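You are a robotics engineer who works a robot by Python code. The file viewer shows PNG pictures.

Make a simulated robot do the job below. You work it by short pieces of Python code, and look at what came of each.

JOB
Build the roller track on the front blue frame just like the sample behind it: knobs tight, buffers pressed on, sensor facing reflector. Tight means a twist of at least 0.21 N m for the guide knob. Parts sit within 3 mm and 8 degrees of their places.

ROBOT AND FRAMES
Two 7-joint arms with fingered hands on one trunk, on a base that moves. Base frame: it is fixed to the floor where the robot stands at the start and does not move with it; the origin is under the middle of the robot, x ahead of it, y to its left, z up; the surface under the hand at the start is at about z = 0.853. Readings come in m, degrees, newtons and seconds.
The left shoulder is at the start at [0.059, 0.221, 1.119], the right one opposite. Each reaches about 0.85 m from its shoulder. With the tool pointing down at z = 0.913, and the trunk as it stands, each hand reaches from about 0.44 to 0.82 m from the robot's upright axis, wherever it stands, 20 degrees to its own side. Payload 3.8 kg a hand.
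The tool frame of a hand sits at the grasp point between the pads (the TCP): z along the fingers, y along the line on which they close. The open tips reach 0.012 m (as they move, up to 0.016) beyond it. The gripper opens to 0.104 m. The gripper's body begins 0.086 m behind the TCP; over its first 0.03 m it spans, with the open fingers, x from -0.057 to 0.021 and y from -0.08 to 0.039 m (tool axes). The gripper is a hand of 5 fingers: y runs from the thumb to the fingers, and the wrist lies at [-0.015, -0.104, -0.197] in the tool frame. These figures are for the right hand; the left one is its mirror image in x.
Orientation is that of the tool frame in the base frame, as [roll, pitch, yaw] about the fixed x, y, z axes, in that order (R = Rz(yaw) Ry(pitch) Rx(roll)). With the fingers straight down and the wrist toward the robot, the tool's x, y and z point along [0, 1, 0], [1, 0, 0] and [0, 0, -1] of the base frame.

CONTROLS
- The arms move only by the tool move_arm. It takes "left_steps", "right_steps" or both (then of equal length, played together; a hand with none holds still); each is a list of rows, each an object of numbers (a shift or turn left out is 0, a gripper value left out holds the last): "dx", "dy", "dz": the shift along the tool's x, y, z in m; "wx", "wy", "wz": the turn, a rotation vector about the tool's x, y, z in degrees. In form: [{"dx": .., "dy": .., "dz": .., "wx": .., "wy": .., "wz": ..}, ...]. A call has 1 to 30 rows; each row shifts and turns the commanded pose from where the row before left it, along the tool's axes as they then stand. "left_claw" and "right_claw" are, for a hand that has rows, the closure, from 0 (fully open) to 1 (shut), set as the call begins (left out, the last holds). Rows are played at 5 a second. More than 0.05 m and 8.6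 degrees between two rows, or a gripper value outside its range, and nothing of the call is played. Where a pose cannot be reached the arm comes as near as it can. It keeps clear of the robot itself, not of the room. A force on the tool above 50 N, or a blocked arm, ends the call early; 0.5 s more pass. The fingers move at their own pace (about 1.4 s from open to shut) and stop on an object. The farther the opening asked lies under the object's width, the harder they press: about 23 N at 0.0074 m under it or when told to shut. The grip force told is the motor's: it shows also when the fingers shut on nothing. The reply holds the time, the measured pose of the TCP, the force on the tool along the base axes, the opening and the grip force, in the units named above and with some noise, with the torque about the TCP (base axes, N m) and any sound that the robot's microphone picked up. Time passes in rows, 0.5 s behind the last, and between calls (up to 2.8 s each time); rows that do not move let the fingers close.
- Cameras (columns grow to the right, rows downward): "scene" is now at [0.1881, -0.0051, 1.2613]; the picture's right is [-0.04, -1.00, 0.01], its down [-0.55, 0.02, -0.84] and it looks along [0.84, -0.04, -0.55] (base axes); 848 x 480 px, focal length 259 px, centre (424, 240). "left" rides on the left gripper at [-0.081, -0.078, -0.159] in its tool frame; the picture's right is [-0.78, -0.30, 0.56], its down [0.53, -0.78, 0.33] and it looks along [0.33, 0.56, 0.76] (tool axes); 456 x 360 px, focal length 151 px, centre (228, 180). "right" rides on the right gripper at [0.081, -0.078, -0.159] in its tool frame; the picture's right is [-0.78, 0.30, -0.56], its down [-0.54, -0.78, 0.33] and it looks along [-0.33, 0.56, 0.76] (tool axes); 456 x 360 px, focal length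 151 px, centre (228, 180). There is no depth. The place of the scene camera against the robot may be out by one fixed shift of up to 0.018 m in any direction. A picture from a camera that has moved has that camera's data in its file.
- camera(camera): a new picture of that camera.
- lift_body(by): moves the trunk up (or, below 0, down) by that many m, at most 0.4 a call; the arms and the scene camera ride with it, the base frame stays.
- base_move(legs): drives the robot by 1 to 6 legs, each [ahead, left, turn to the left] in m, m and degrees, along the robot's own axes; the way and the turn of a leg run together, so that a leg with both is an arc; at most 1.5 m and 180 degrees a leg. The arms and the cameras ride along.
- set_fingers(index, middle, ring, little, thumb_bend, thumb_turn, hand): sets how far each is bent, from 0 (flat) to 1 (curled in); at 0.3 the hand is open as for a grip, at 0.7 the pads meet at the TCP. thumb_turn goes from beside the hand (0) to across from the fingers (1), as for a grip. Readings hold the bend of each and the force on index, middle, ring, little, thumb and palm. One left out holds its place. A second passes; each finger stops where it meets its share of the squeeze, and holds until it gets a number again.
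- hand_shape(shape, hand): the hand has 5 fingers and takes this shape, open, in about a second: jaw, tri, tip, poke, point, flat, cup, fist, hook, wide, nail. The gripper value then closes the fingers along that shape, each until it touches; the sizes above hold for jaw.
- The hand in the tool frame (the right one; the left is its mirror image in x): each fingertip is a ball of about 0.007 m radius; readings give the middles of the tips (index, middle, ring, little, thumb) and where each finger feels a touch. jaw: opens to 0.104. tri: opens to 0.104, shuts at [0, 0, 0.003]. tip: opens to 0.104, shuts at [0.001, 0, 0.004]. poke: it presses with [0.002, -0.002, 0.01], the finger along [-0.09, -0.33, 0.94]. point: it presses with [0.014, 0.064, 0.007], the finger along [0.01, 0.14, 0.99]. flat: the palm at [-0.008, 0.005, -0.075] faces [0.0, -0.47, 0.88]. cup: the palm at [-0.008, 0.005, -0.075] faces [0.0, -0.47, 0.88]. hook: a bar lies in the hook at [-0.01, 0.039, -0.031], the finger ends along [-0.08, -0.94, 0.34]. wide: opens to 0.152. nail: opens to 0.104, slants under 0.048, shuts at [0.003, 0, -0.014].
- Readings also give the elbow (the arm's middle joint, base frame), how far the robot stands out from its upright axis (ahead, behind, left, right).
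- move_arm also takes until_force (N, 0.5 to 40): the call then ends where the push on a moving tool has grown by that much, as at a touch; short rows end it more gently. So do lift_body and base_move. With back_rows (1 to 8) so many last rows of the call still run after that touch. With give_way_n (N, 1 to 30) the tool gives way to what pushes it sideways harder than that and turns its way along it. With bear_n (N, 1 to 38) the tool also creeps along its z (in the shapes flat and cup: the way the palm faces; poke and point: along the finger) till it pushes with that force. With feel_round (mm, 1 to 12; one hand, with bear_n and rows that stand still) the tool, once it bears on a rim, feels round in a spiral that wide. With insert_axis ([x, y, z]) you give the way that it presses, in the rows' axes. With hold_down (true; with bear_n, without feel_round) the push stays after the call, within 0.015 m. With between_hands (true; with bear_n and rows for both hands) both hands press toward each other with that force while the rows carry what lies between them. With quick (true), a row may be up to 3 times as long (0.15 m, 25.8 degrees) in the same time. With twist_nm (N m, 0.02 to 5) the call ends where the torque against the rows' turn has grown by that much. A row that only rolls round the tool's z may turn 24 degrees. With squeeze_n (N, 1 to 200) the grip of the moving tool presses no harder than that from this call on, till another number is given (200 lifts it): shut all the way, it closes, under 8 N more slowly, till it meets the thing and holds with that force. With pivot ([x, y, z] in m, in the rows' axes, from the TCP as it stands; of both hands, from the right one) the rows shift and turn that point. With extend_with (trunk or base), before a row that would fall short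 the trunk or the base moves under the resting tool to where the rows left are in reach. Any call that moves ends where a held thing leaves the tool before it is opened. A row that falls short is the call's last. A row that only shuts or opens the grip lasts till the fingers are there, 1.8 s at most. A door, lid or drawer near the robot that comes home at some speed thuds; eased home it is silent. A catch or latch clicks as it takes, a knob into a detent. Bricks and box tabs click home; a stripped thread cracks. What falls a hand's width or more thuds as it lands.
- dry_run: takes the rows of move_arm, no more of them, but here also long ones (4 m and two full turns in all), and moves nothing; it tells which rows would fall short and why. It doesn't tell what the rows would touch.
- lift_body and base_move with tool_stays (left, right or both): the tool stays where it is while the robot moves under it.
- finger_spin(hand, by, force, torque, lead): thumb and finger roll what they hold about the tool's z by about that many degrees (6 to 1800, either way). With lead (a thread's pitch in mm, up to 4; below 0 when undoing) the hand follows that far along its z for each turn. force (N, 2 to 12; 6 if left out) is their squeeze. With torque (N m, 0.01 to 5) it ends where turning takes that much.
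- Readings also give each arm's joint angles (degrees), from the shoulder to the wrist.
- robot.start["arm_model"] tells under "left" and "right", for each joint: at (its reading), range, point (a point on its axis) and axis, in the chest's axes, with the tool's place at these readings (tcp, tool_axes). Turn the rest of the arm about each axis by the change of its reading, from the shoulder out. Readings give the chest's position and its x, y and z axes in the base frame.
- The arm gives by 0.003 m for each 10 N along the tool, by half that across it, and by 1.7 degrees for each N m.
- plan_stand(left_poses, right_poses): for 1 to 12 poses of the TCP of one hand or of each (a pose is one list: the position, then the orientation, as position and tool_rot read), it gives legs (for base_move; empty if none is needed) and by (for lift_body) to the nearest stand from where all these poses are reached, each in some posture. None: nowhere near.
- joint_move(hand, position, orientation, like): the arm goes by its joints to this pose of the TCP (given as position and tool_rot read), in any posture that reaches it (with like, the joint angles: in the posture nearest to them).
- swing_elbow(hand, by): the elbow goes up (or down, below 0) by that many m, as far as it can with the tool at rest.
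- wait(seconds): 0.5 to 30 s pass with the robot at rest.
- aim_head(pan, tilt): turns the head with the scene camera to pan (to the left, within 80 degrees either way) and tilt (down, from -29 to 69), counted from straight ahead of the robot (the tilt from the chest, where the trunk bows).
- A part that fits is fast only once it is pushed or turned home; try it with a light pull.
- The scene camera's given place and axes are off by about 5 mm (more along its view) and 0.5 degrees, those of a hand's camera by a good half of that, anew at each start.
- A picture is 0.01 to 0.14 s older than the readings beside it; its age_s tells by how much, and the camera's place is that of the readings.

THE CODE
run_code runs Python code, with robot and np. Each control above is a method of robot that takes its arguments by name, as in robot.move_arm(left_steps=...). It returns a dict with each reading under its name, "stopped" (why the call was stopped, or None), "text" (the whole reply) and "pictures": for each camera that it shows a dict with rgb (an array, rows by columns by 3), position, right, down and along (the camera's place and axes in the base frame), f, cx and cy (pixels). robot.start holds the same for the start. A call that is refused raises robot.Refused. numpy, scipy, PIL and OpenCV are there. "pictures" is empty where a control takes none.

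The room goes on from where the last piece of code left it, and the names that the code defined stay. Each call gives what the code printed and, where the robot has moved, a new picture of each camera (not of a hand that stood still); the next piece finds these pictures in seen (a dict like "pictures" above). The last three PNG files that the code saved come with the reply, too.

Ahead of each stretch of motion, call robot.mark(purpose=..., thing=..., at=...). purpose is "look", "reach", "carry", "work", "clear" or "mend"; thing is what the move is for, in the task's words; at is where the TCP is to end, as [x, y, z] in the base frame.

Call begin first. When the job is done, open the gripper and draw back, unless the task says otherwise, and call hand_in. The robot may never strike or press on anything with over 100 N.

Request:
begin()

```text
The code runs in /workdir/runs/start0.
clock: 0.0
left_position: [0.4841, 0.1458, 1.1232]
left_tool_rot: [180.0, 0.0, 90.0]
left_force: [0.4, 0.6, 0.0]
left_ft_torque: [-0.04, 0.01, 0.01]
left_grip_width: 0.1038
left_grasp_force: 0.1
left_shape: jaw
left_bend: [0.3, 0.3, 0.3, 0.3, 0.3, 0.97]
left_finger forces: [0.1, 0.2, 0.0, 0.0, 0.0, 0.0]
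left_fingertips: [[-0.0056, 0.0578, 0.0029], [0.011, 0.0585, 0.0042], [0.0275, 0.0597, 0.0008], [0.043, 0.0568, -0.0199], [0.0001, -0.0583, 0.0015]]
left_joint angles: [89.8, 39.4, -41.5, 115.4, 62.0, -115.2, 54.3]
left_elbow: [0.3004, 0.3904, 1.0991]
right_position: [0.4379, -0.2802, 1.1366]
right_tool_rot: [-180.0, 0.0, 90.0]
right_force: [-0.1, -1.4, -0.7]
right_ft_torque: [-0.01, -0.03, 0.03]
right_grip_width: 0.1037
right_grasp_force: 0.0
right_shape: jaw
right_bend: [0.3, 0.3, 0.3, 0.3, 0.3, 0.97]
right_finger forces: [0.0, 0.0, 0.0, 0.0, 0.1, 0.0]
right_fingertips: [[0.0054, 0.0587, 0.0031], [-0.0114, 0.0585, 0.0044], [-0.028, 0.0597, 0.0004], [-0.0435, 0.0578, -0.0196], [0.0007, -0.0579, 0.0015]]
right_joint angles: [14.1, 113.6, 27.1, 121.6, 103.2, -73.2, 41.5]
right_elbow: [0.0768, -0.4826, 1.2508]
trunk travel left (down, up): [-0.2, 0.256]
robot x, y, heading: [-0.0002, 0.0027, -0.1]
stands out: [0.56, 0.316, 0.469, 0.562]
chest position: [0.0203, -0.0012, 1.1267]
chest axes: [[0.9851, 0.0, -0.1721], [0.0, 1.0, 0.0], [0.1721, 0.0, 0.9851]]
head pan, tilt: [-2.6, 23.1]
at 0 s; pictures: scene, right, left
```

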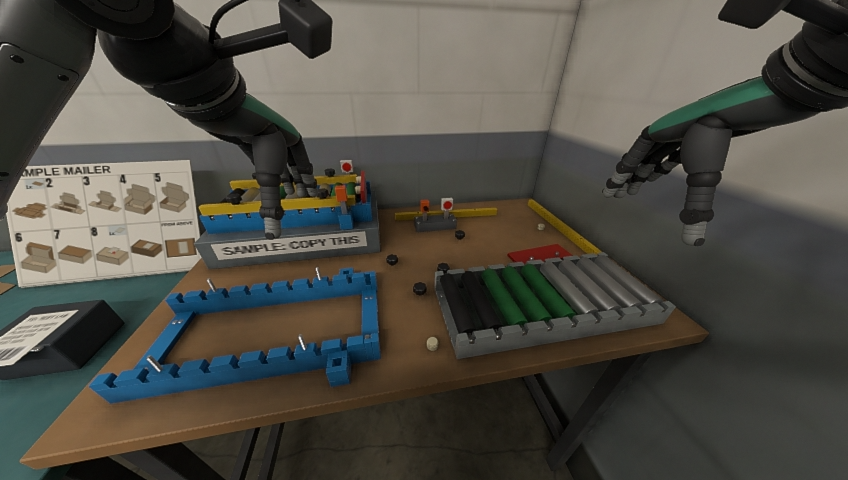

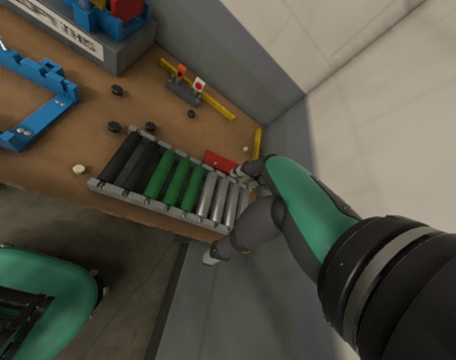

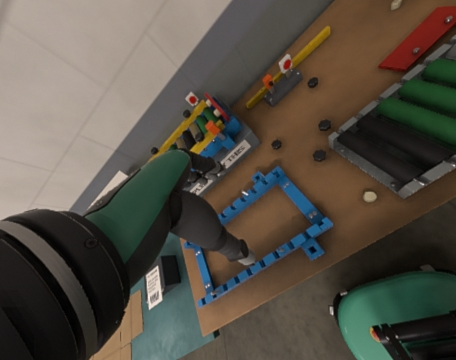

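```python
from PIL import Image
import json
print(robot.start.keys())
P=robot.start['pictures']
for k,v in P.items():
    print(k,{a:(b if a!='rgb' else b.shape) for a,b in v.items()})
print(robot.start['arm_model'])
def crop(p,box,s,name):
    im=Image.fromarray(p['rgb']).crop(box)
    im=im.resize((im.width*s,im.height*s),Image.BICUBIC)
    im.save(name)
crop(P['scene'],(180,140,420,290),6,'a.png')
crop(P['scene'],(370,180,700,380),4,'b.png')
crop(P['scene'],(70,250,420,420),4,'c.png')
```

```text
dict_keys(['stopped', 'text', 'clock', 'left_position', 'left_tool_rot', 'left_force', 'left_ft_torque', 'left_grip_width', 'left_grasp_force', 'left_shape', 'left_bend', 'left_finger forces', 'left_fingertips', 'left_joint angles', 'left_elbow', 'right_position', 'right_tool_rot', 'right_force', 'right_ft_torque', 'right_grip_width', 'right_grasp_force', 'right_shape', 'right_bend', 'right_finger forces', 'right_fingertips', 'right_joint angles', 'right_elbow', 'trunk travel left (down, up)', 'robot x, y, heading', 'stands out', 'chest position', 'chest axes', 'head pan, tilt', 'pictures', 'arm_model'])
scene {'position': array([ 0.1881, -0.0051,  1.2613]), 'right': array([-0.0442, -0.999 ,  0.0077]), 'down': array([-0.545 ,  0.0177, -0.8382]), 'along': array([ 0.8373, -0.0413, -0.5452]), 'f': 258.9, 'cx': 424.0, 'cy': 240.0, 'age_s': 0.088, 'rgb': (480, 848, 3)}
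right {'position': array([ 0.3603, -0.199 ,  1.2949]), 'right': array([ 0.2963, -0.7761,  0.5567]), 'down': array([-0.7769, -0.5348, -0.3322]), 'along': array([ 0.5556, -0.3341, -0.7614]), 'f': 151.4, 'cx': 228.0, 'cy': 180.0, 'age_s': 0.074, 'rgb': (360, 456, 3)}
left {'position': array([0.4073, 0.0656, 1.2819]), 'right': array([-0.2965, -0.7759, -0.5568]), 'down': array([-0.7765,  0.5353, -0.3324]), 'along': array([ 0.556 ,  0.3337, -0.7612]), 'f': 151.4, 'cx': 228.0, 'cy': 180.0, 'age_s': 0.077, 'rgb': (360, 456, 3)}
{'left': {'at': [89.79, 39.43, -41.48, 115.42, 62.03, -115.17, 54.28], 'range': [[-66.0, 170.0], [-23.0, 147.0], [-147.0, 147.0], [2.0, 144.0], [-164.0, 164.0], [-115.0, 115.0], [-172.0, 172.0]], 'point': [[0.0397, 0.1521, 0.0002], [0.0397, 0.2211, 0.0002], [0.1074, 0.2768, 0.0], [0.2778, 0.3915, 0.0215], [0.3091, 0.3249, 0.102], [0.3204, 0.161, 0.2528], [0.3606, 0.161, 0.2153]], 'axis': [[0.0, -1.0, 0.0], [0.0035, 0.0, 1.0], [-0.7724, -0.6352, 0.0027], [0.4735, -0.5787, -0.664], [-0.0507, 0.7347, -0.6765], [-0.5546, -0.5841, -0.5927], [-0.7302, -0.0001, 0.6833]], 'slides': [False, False, False, False, False, False, False], 'tcp': [0.4572, 0.146, 0.0765], 'tool_axes': [[-0.0003, 1.0, -0.0002], [0.9851, 0.0003, 0.1719], [0.1719, -0.0001, -0.9851]]}, 'right': {'at': [14.08, 113.64, 27.1, 121.55, 103.2, -73.23, 41.53], 'range': [[-66.0, 170.0], [-23.0, 147.0], [-147.0, 147.0], [2.0, 144.0], [-164.0, 164.0], [-115.0, 115.0], [-172.0, 172.0]], 'point': [[0.0397, -0.152, 0.0002], [0.0397, -0.2211, 0.0002], [0.0311, -0.3013, 0.0343], [0.0337, -0.4832, 0.1322], [0.1165, -0.4368, 0.1858], [0.2727, -0.2952, 0.2586], [0.3128, -0.2951, 0.221]], 'axis': [[0.0, -1.0, 0.0], [-0.9699, 0.0, -0.2436], [-0.0977, -0.9161, 0.3889], [-0.6405, 0.3569, 0.68], [0.7002, 0.6351, 0.3262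], [0.4533, -0.7485, 0.4841], [0.7302, 0.0003, -0.6833]], 'slides': [False, False, False, False, False, False, False], 'tcp': [0.4095, -0.2801, 0.0823], 'tool_axes': [[-0.0004, 1.0, 0.0], [0.9851, 0.0004, 0.172], [0.172, 0.0001, -0.9851]]}}
at 0 s; pictures: a.png, b.png, c.png
```

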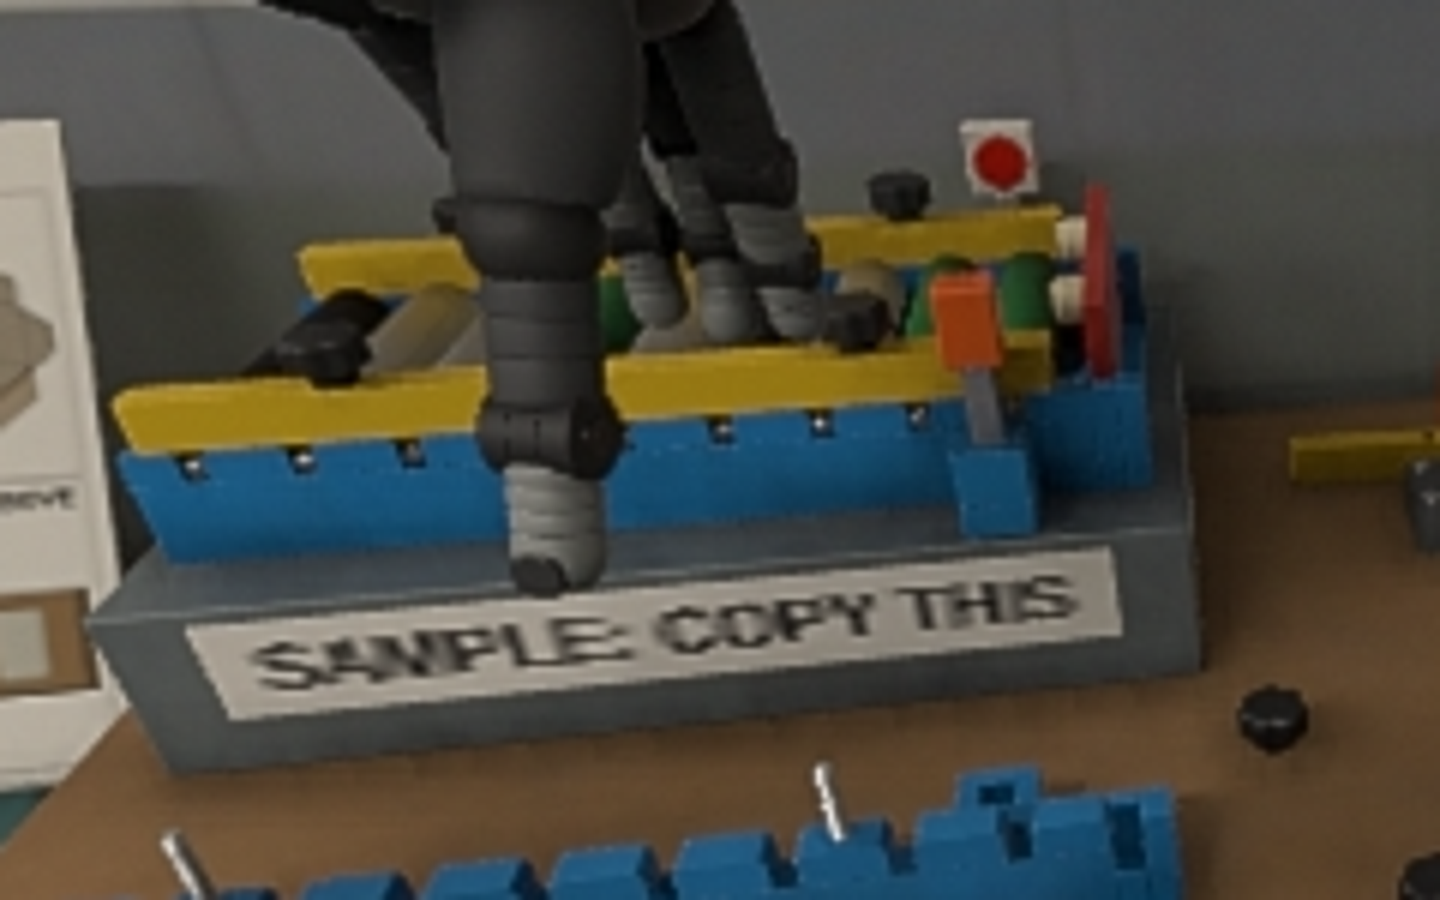

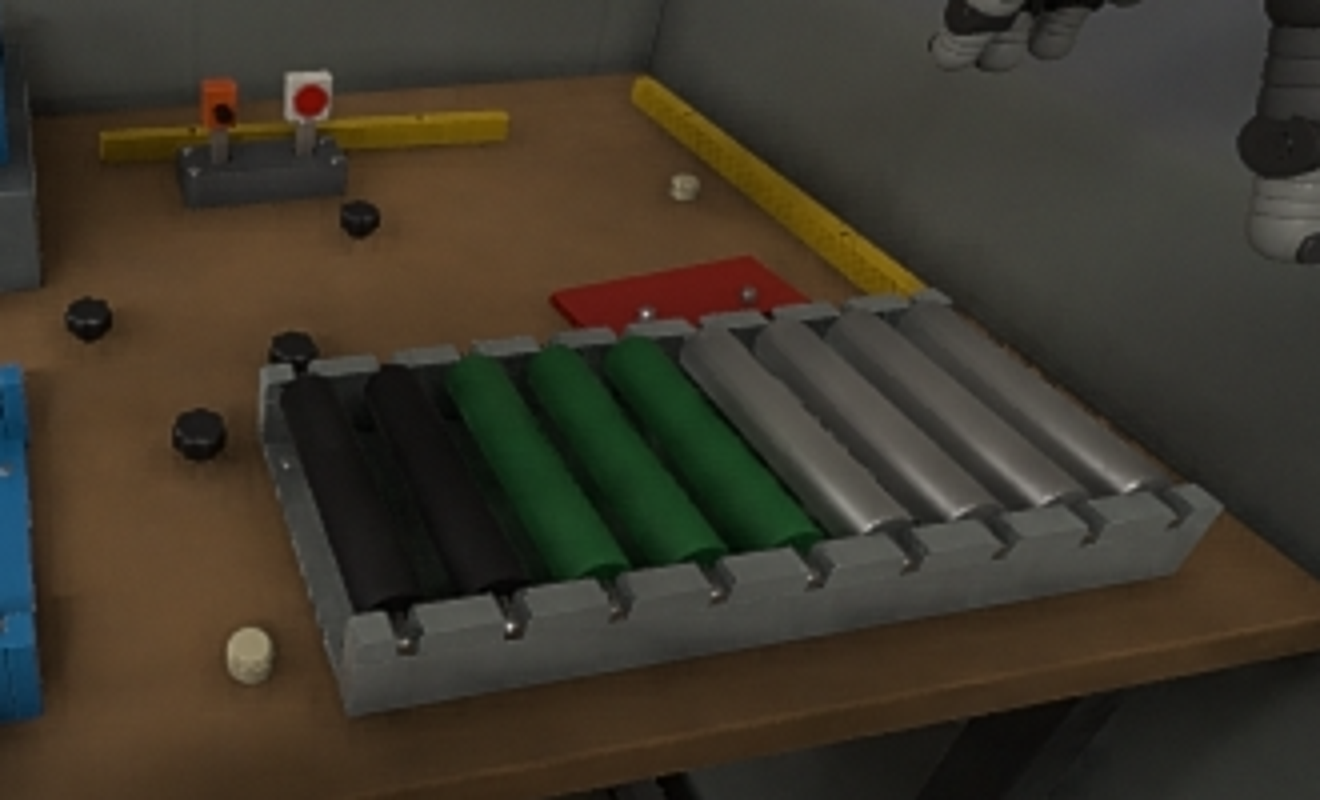

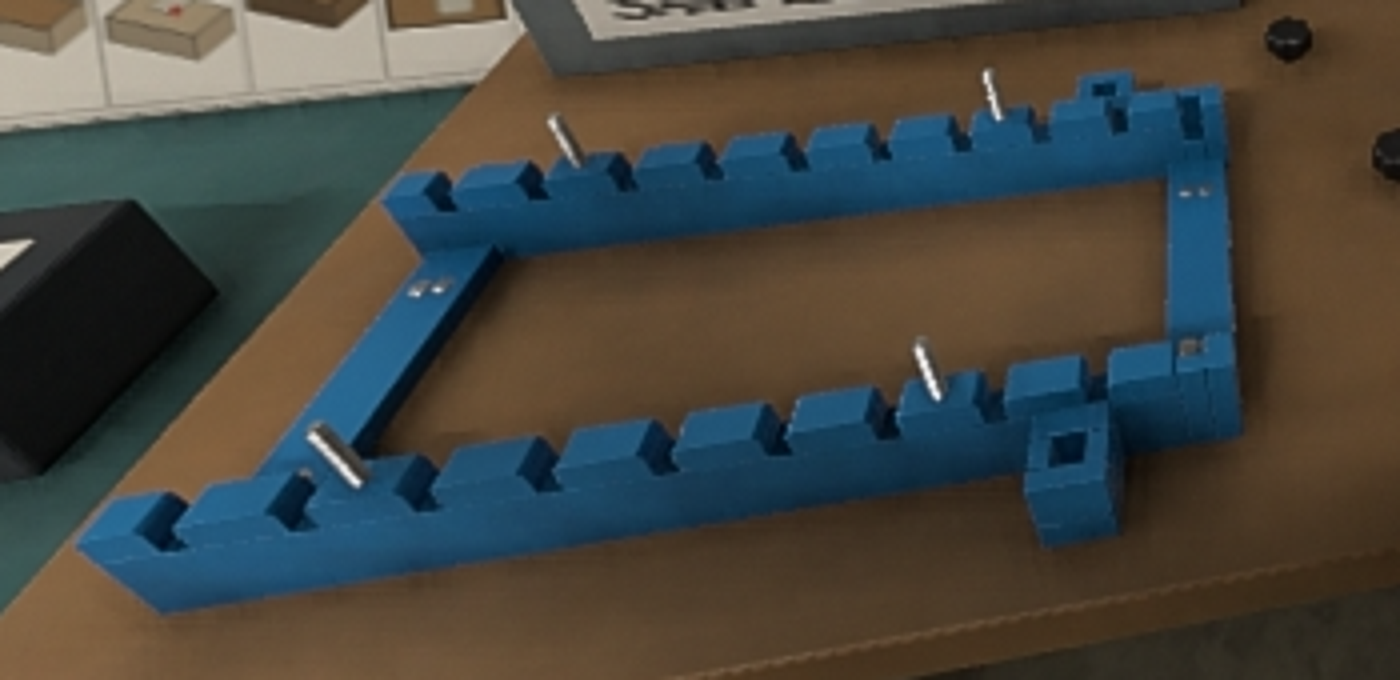

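```python
import cv2, pickle
from scipy.spatial.transform import Rotation as Rot
from scipy.optimize import least_squares
np.set_printoptions(precision=4,suppress=True,linewidth=150)
def shot(cam,n=6):
    acc=None
    for i in range(n):
        r=robot.camera(camera=cam)
        p=r['pictures'][cam]
        acc=p['rgb'].astype(float) if acc is None else acc+p['rgb']
    q=dict(p); q['rgb']=np.clip(acc/n,0,255).astype(np.uint8); q['f32']=(acc/n).astype(np.float32)
    return q
def crop(p,box,s,name,gam=1.0,grid=0):
    a=p['f32'] if 'f32' in p else p['rgb'].astype(np.float32)
    a=a[box[1]:box[3],box[0]:box[2]]
    a=cv2.resize(a,None,fx=s,fy=s,interpolation=cv2.INTER_CUBIC)
    a=(np.clip(a/255,0,1)**gam*255).astype(np.uint8).copy()
    if grid:
        for x in range((box[0]//grid+1)*grid,box[2],grid):
            X=int((x-box[0])*s); cv2.line(a,(X,0),(X,10),(255,255,0),1); cv2.putText(a,str(x),(X-12,22),0,0.4,(255,255,0),1)
        for y in range((box[1]//grid+1)*grid,box[3],grid):
            Y=int((y-box[1])*s); cv2.line(a,(0,Y),(10,Y),(255,255,0),1); cv2.putText(a,str(y),(12,Y+4),0,0.4,(255,255,0),1)
    Image.fromarray(a).save(name)
    return a
r=robot.camera(camera='scene'); print(r['text']); 
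S0=shot('scene'); L0=shot('left'); R0=shot('right')
print(robot.camera(camera='scene').get('clock'))
crop(L0,(140,60,300,220),7,'a.png',0.7)
crop(R0,(0,0,280,260),4,'b.png',0.7)
crop(L0,(170,0,456,330),4,'c.png',0.7)
```

```text
taken
None
at 0 s; pictures: a.png, b.png, c.png
```

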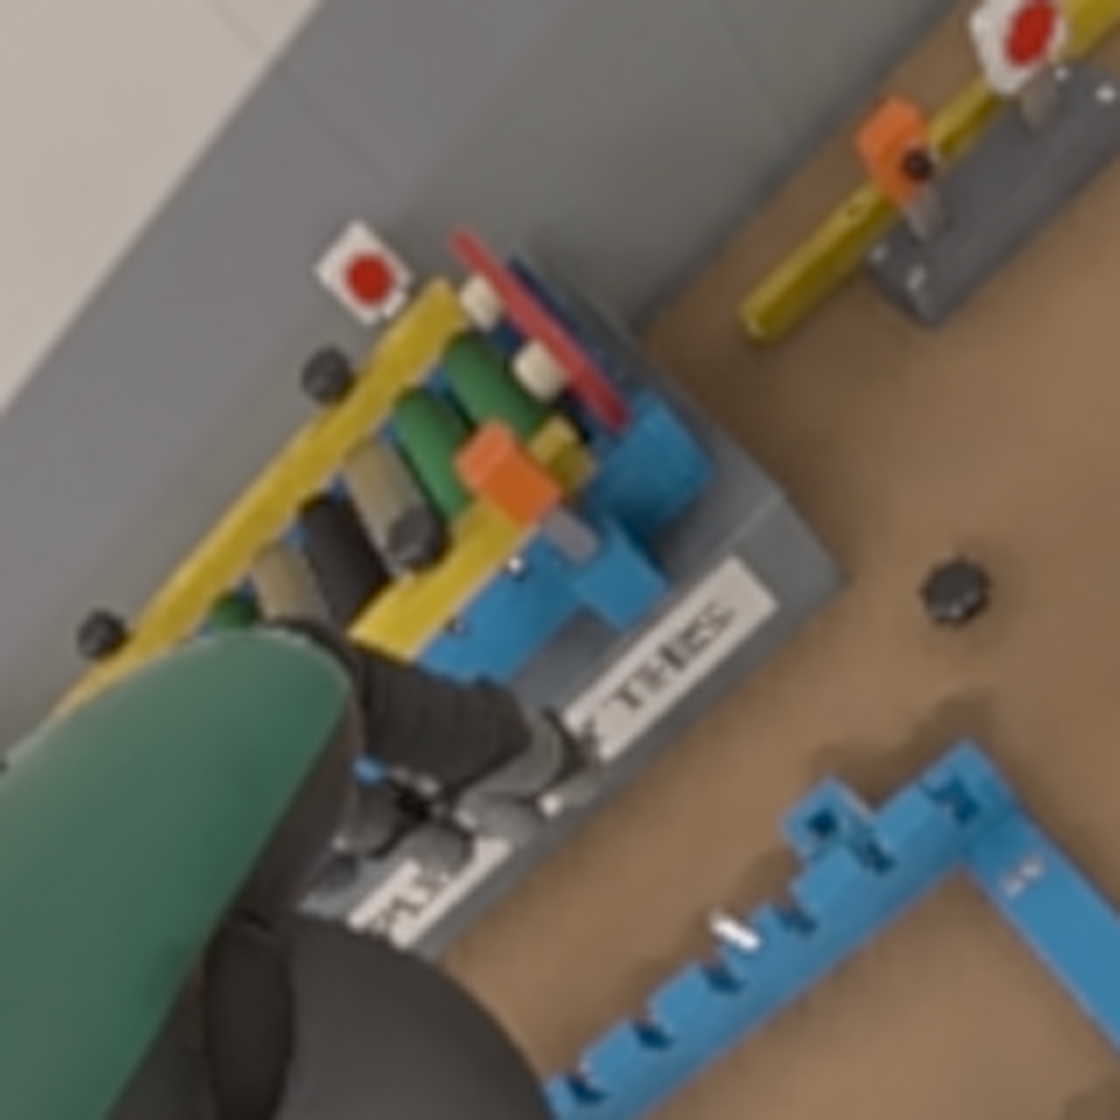

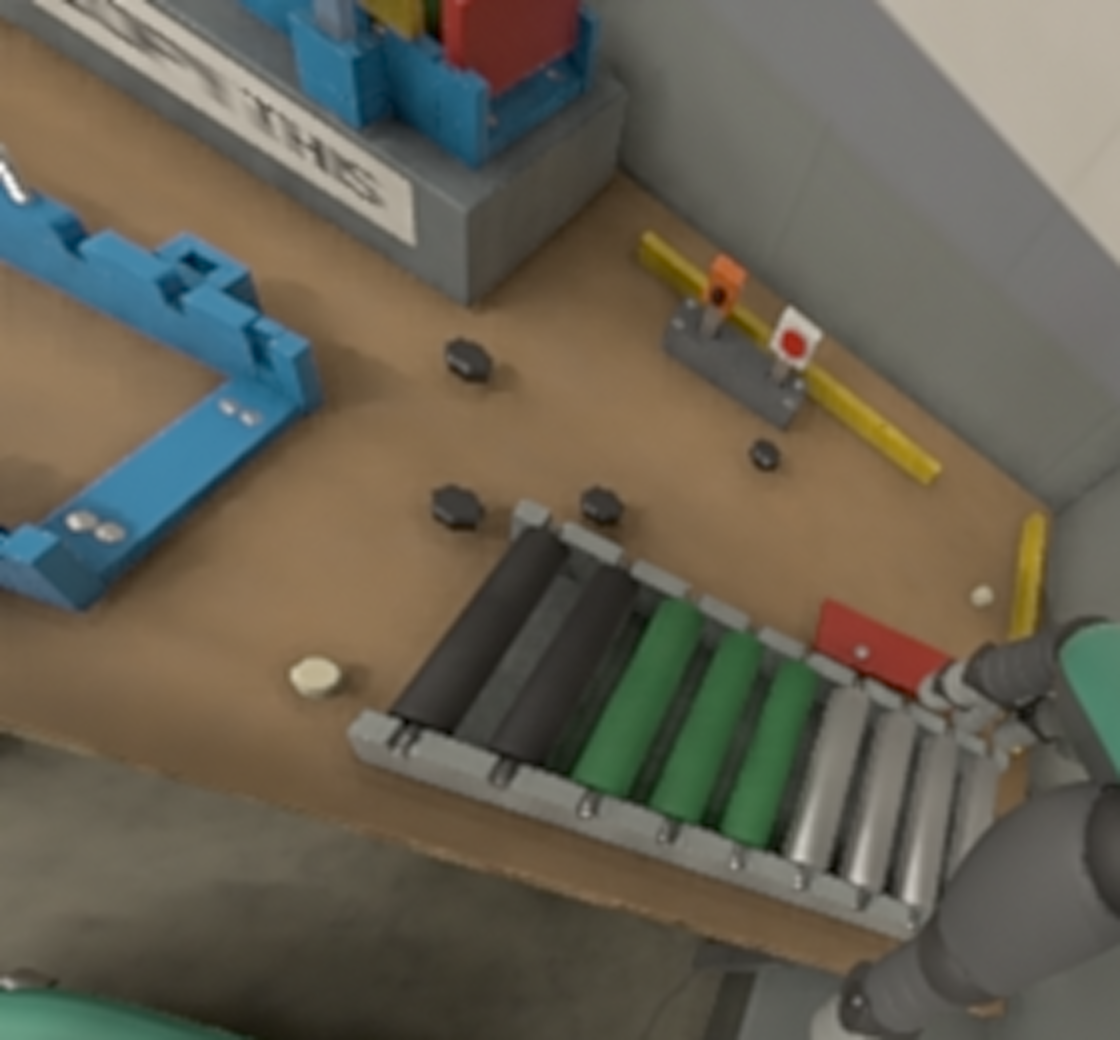

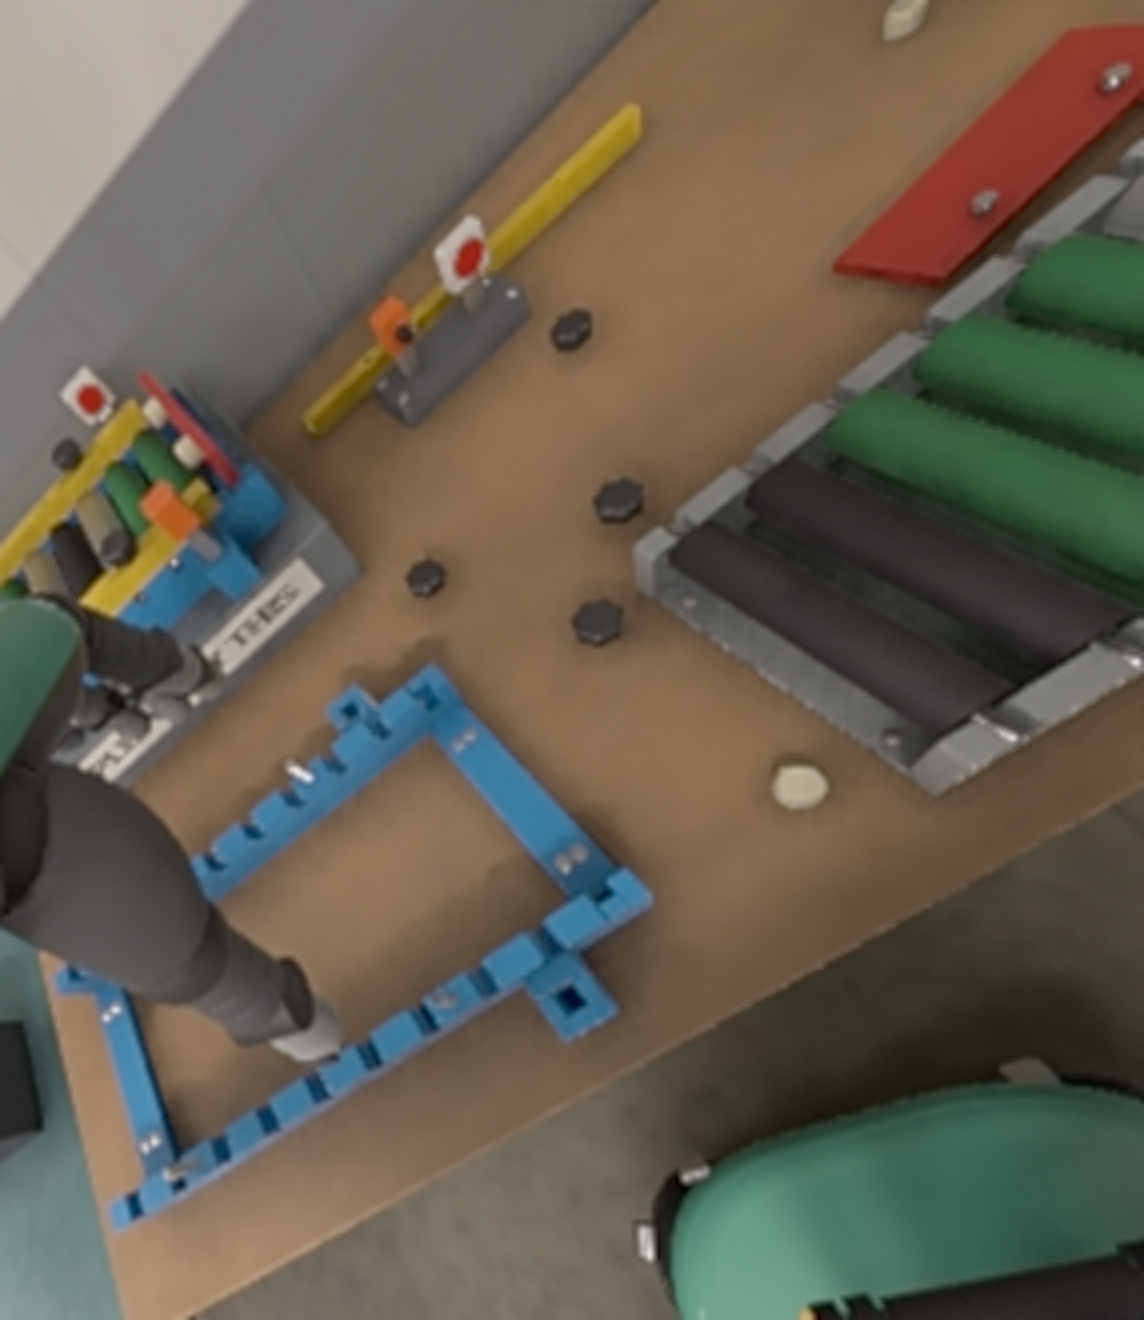

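```python
def ray(p,u,v):
    d=np.array(p['along'])+np.array(p['right'])*(u-p['cx'])/p['f']+np.array(p['down'])*(v-p['cy'])/p['f']
    return d/np.linalg.norm(d)
def onz(p,u,v,z):
    d=ray(p,u,v); o=np.array(p['position']); return o+d*(z-o[2])/d[2]
def proj(p,X):
    X=np.atleast_2d(np.array(X,float))-np.array(p['position'])
    z=X@np.array(p['along'])
    return np.stack([p['cx']+p['f']*(X@np.array(p['right']))/z,p['cy']+p['f']*(X@np.array(p['down']))/z],-1)
def tri(obs):
    A=np.zeros((3,3));b=np.zeros(3)
    for p,u,v in obs:
        d=ray(p,u,v);M=np.eye(3)-np.outer(d,d);A+=M;b+=M@np.array(p['position'])
    X=np.linalg.solve(A,b)
    return X,[np.round(proj(p,X)[0]-[u,v],1) for p,u,v in obs]
def ortho(p,z,xr,yr,res,name=None,gam=0.7,grid=0.05):
    xs=np.arange(xr[1],xr[0],-res); ys=np.arange(yr[1],yr[0],-res)
    X,Y=np.meshgrid(xs,ys,indexing='ij')
    uv=proj(p,np.stack([X.ravel(),Y.ravel(),np.full(X.size,z)],-1)).reshape(X.shape+(2,)).astype(np.float32)-0.5
    a=p['f32'] if 'f32' in p else p['rgb'].astype(np.float32)
    o=cv2.remap(a,uv[...,0],uv[...,1],cv2.INTER_CUBIC)
    o=(np.clip(o/255,0,1)**gam*255).astype(np.uint8).copy()
    if grid:
        for x in np.arange(np.ceil(xr[0]/grid)*grid,xr[1],grid):
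            Yp=int(round((xr[1]-x)/res)); cv2.putText(o,'%.3f'%x,(2,Yp+4),0,0.4,(255,255,0),1)
            for y in np.arange(np.ceil(yr[0]/grid)*grid,yr[1],grid):
                Xp=int(round((yr[1]-y)/res)); cv2.drawMarker(o,(Xp,Yp),(255,255,0),cv2.MARKER_CROSS,5,1)
        for y in np.arange(np.ceil(yr[0]/grid)*grid,yr[1],grid):
            Xp=int(round((yr[1]-y)/res)); cv2.putText(o,'%.3f'%y,(Xp-18,12),0,0.4,(255,255,0),1)
    if name: Image.fromarray(o).save(name)
    return o
ortho(S0,0.853,(0.3,1.2),(-0.7,0.6),0.001,'a.png')
ortho(L0,0.853,(0.3,1.2),(-0.7,0.6),0.001,'b.png')
ortho(R0,0.853,(0.3,1.2),(-0.7,0.6),0.001,'c.png')
```

```text
at 0 s; pictures: a.png, b.png, c.png
```

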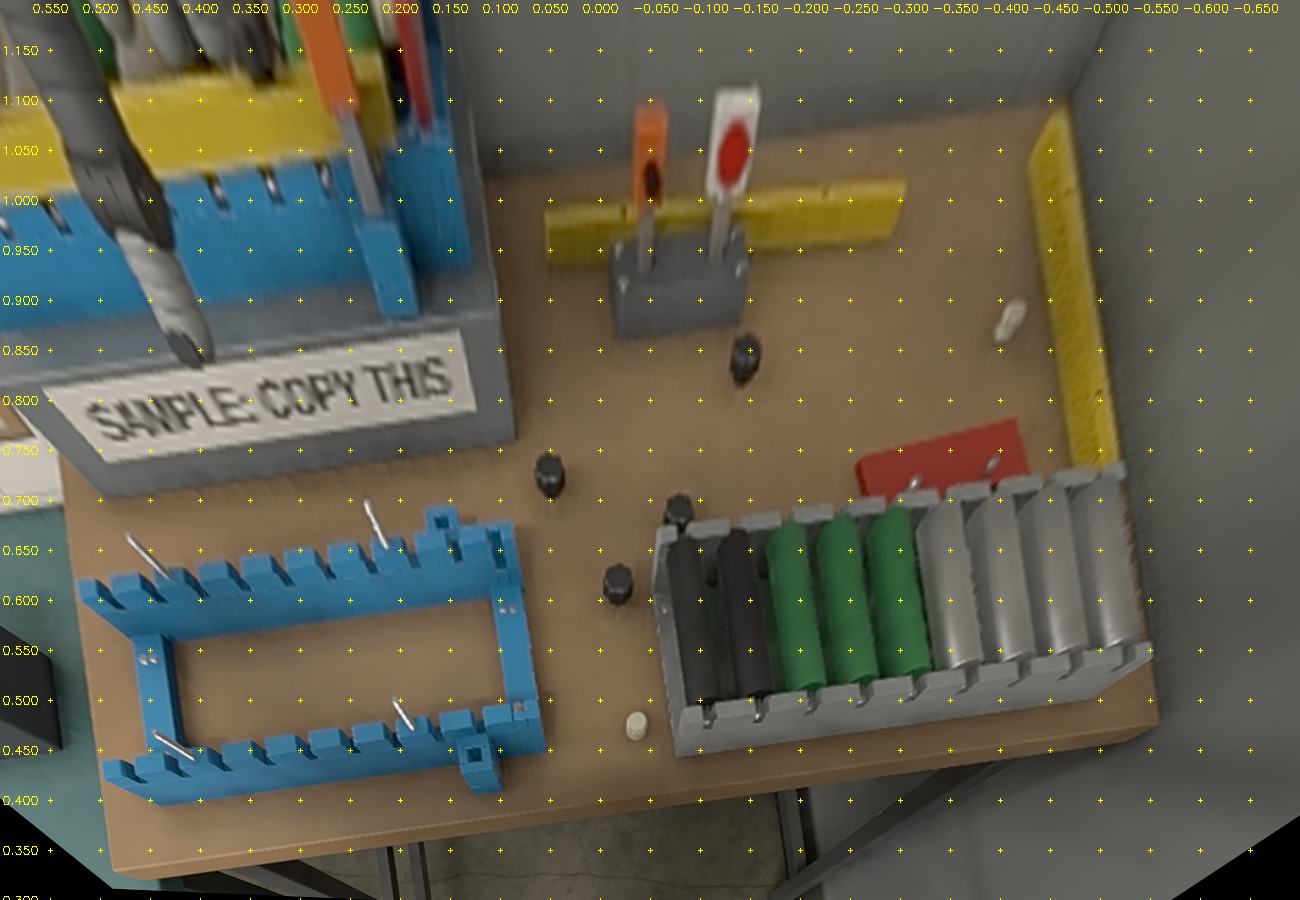

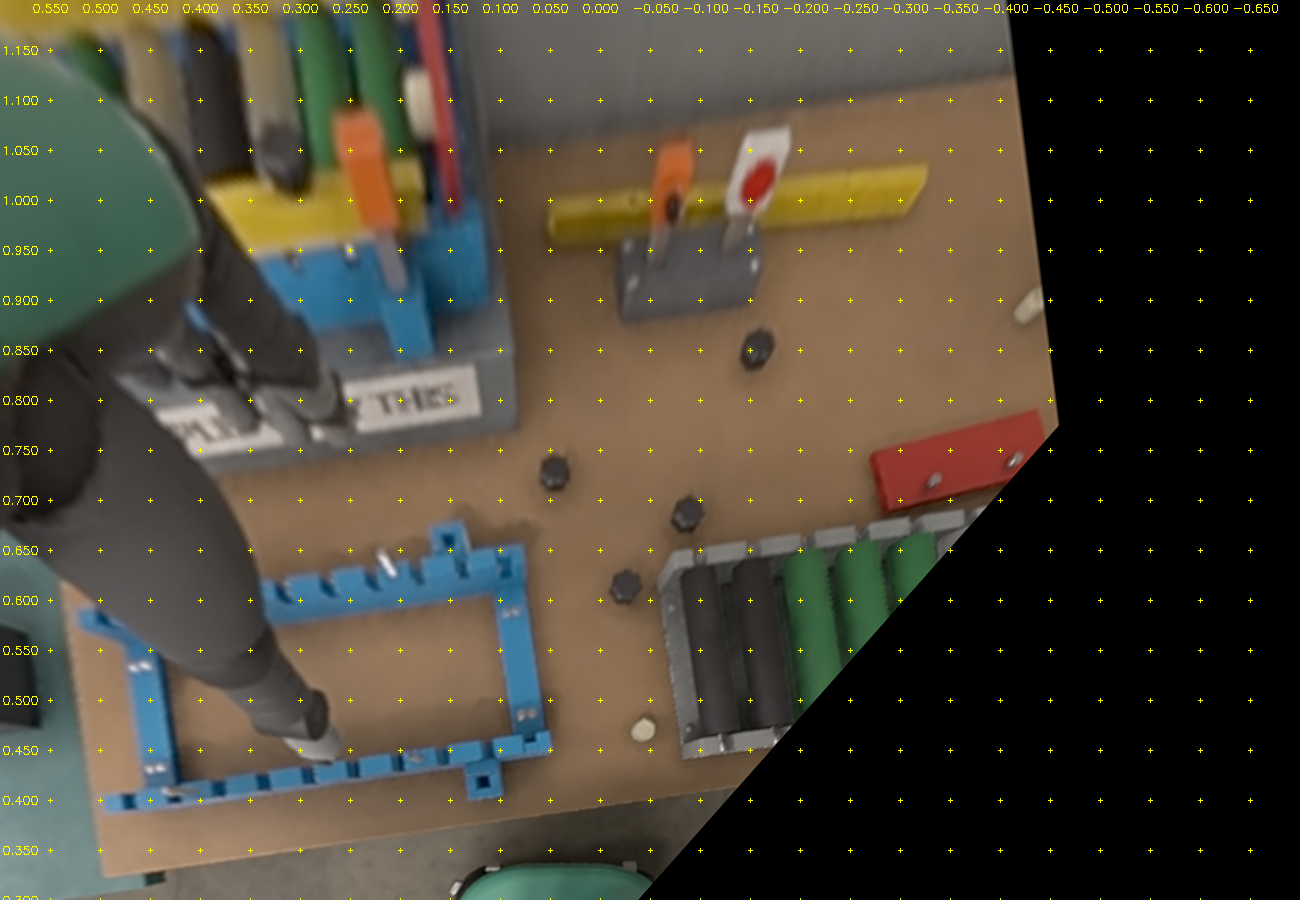

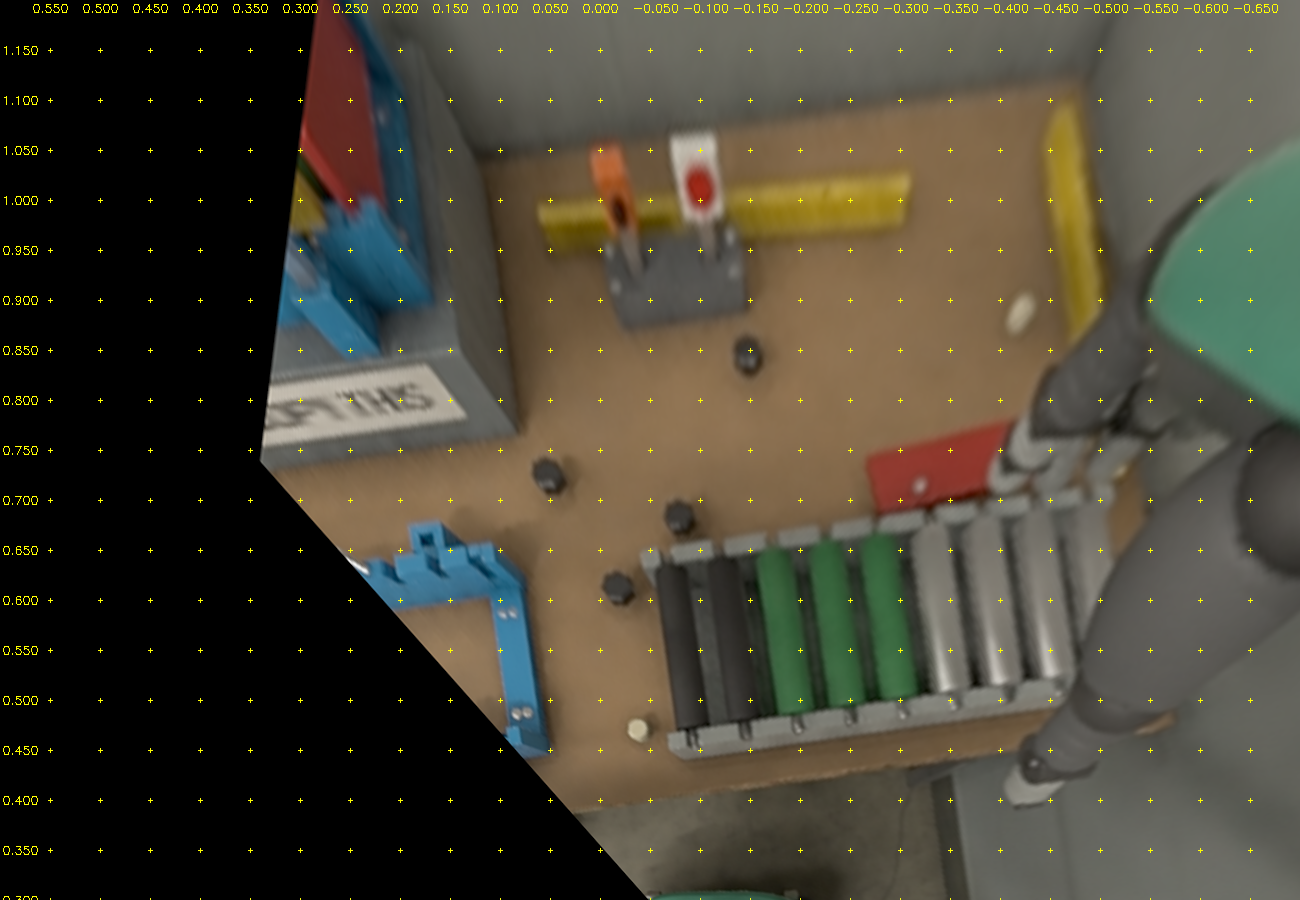

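```python
crop(S0,(0,300,848,480),2,'a.png',0.5,grid=50)
crop(R0,(0,0,456,360),3,'b.png',0.55,grid=50)
crop(L0,(0,0,456,360),3,'c.png',0.55,grid=50)
print(robot.start['text'])
help(robot.plan_stand)
print([a for a in dir(robot) if not a.startswith('_')])
```

```text
clock: 0.0
left_position: [0.4841, 0.1458, 1.1232]
left_tool_rot: [180.0, 0.0, 90.0]
left_force: [0.4, 0.6, 0.0]
left_ft_torque: [-0.04, 0.01, 0.01]
left_grip_width: 0.1038
left_grasp_force: 0.1
left_shape: jaw
left_bend: [0.3, 0.3, 0.3, 0.3, 0.3, 0.97]
left_finger forces: [0.1, 0.2, 0.0, 0.0, 0.0, 0.0]
left_fingertips: [[-0.0056, 0.0578, 0.0029], [0.011, 0.0585, 0.0042], [0.0275, 0.0597, 0.0008], [0.043, 0.0568, -0.0199], [0.0001, -0.0583, 0.0015]]
left_joint angles: [89.8, 39.4, -41.5, 115.4, 62.0, -115.2, 54.3]
left_elbow: [0.3004, 0.3904, 1.0991]
right_position: [0.4379, -0.2802, 1.1366]
right_tool_rot: [-180.0, 0.0, 90.0]
right_force: [-0.1, -1.4, -0.7]
right_ft_torque: [-0.01, -0.03, 0.03]
right_grip_width: 0.1037
right_grasp_force: 0.0
right_shape: jaw
right_bend: [0.3, 0.3, 0.3, 0.3, 0.3, 0.97]
right_finger forces: [0.0, 0.0, 0.0, 0.0, 0.1, 0.0]
right_fingertips: [[0.0054, 0.0587, 0.0031], [-0.0114, 0.0585, 0.0044], [-0.028, 0.0597, 0.0004], [-0.0435, 0.0578, -0.0196], [0.0007, -0.0579, 0.0015]]
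right_joint angles: [14.1, 113.6, 27.1, 121.6, 103.2, -73.2, 41.5]
right_elbow: [0.0768, -0.4826, 1.2508]
trunk travel left (down, up): [-0.2, 0.256]
robot x, y, heading: [-0.0002, 0.0027, -0.1]
stands out: [0.56, 0.316, 0.469, 0.562]
chest position: [0.0203, -0.0012, 1.1267]
chest axes: [[0.9851, 0.0, -0.1721], [0.0, 1.0, 0.0], [0.1721, 0.0, 0.9851]]
head pan, tilt: [-2.6, 23.1]
Help on function call in module __main__:

call(**given)

['Refused', 'start']
at 0 s; pictures: a.png, b.png, c.png
```

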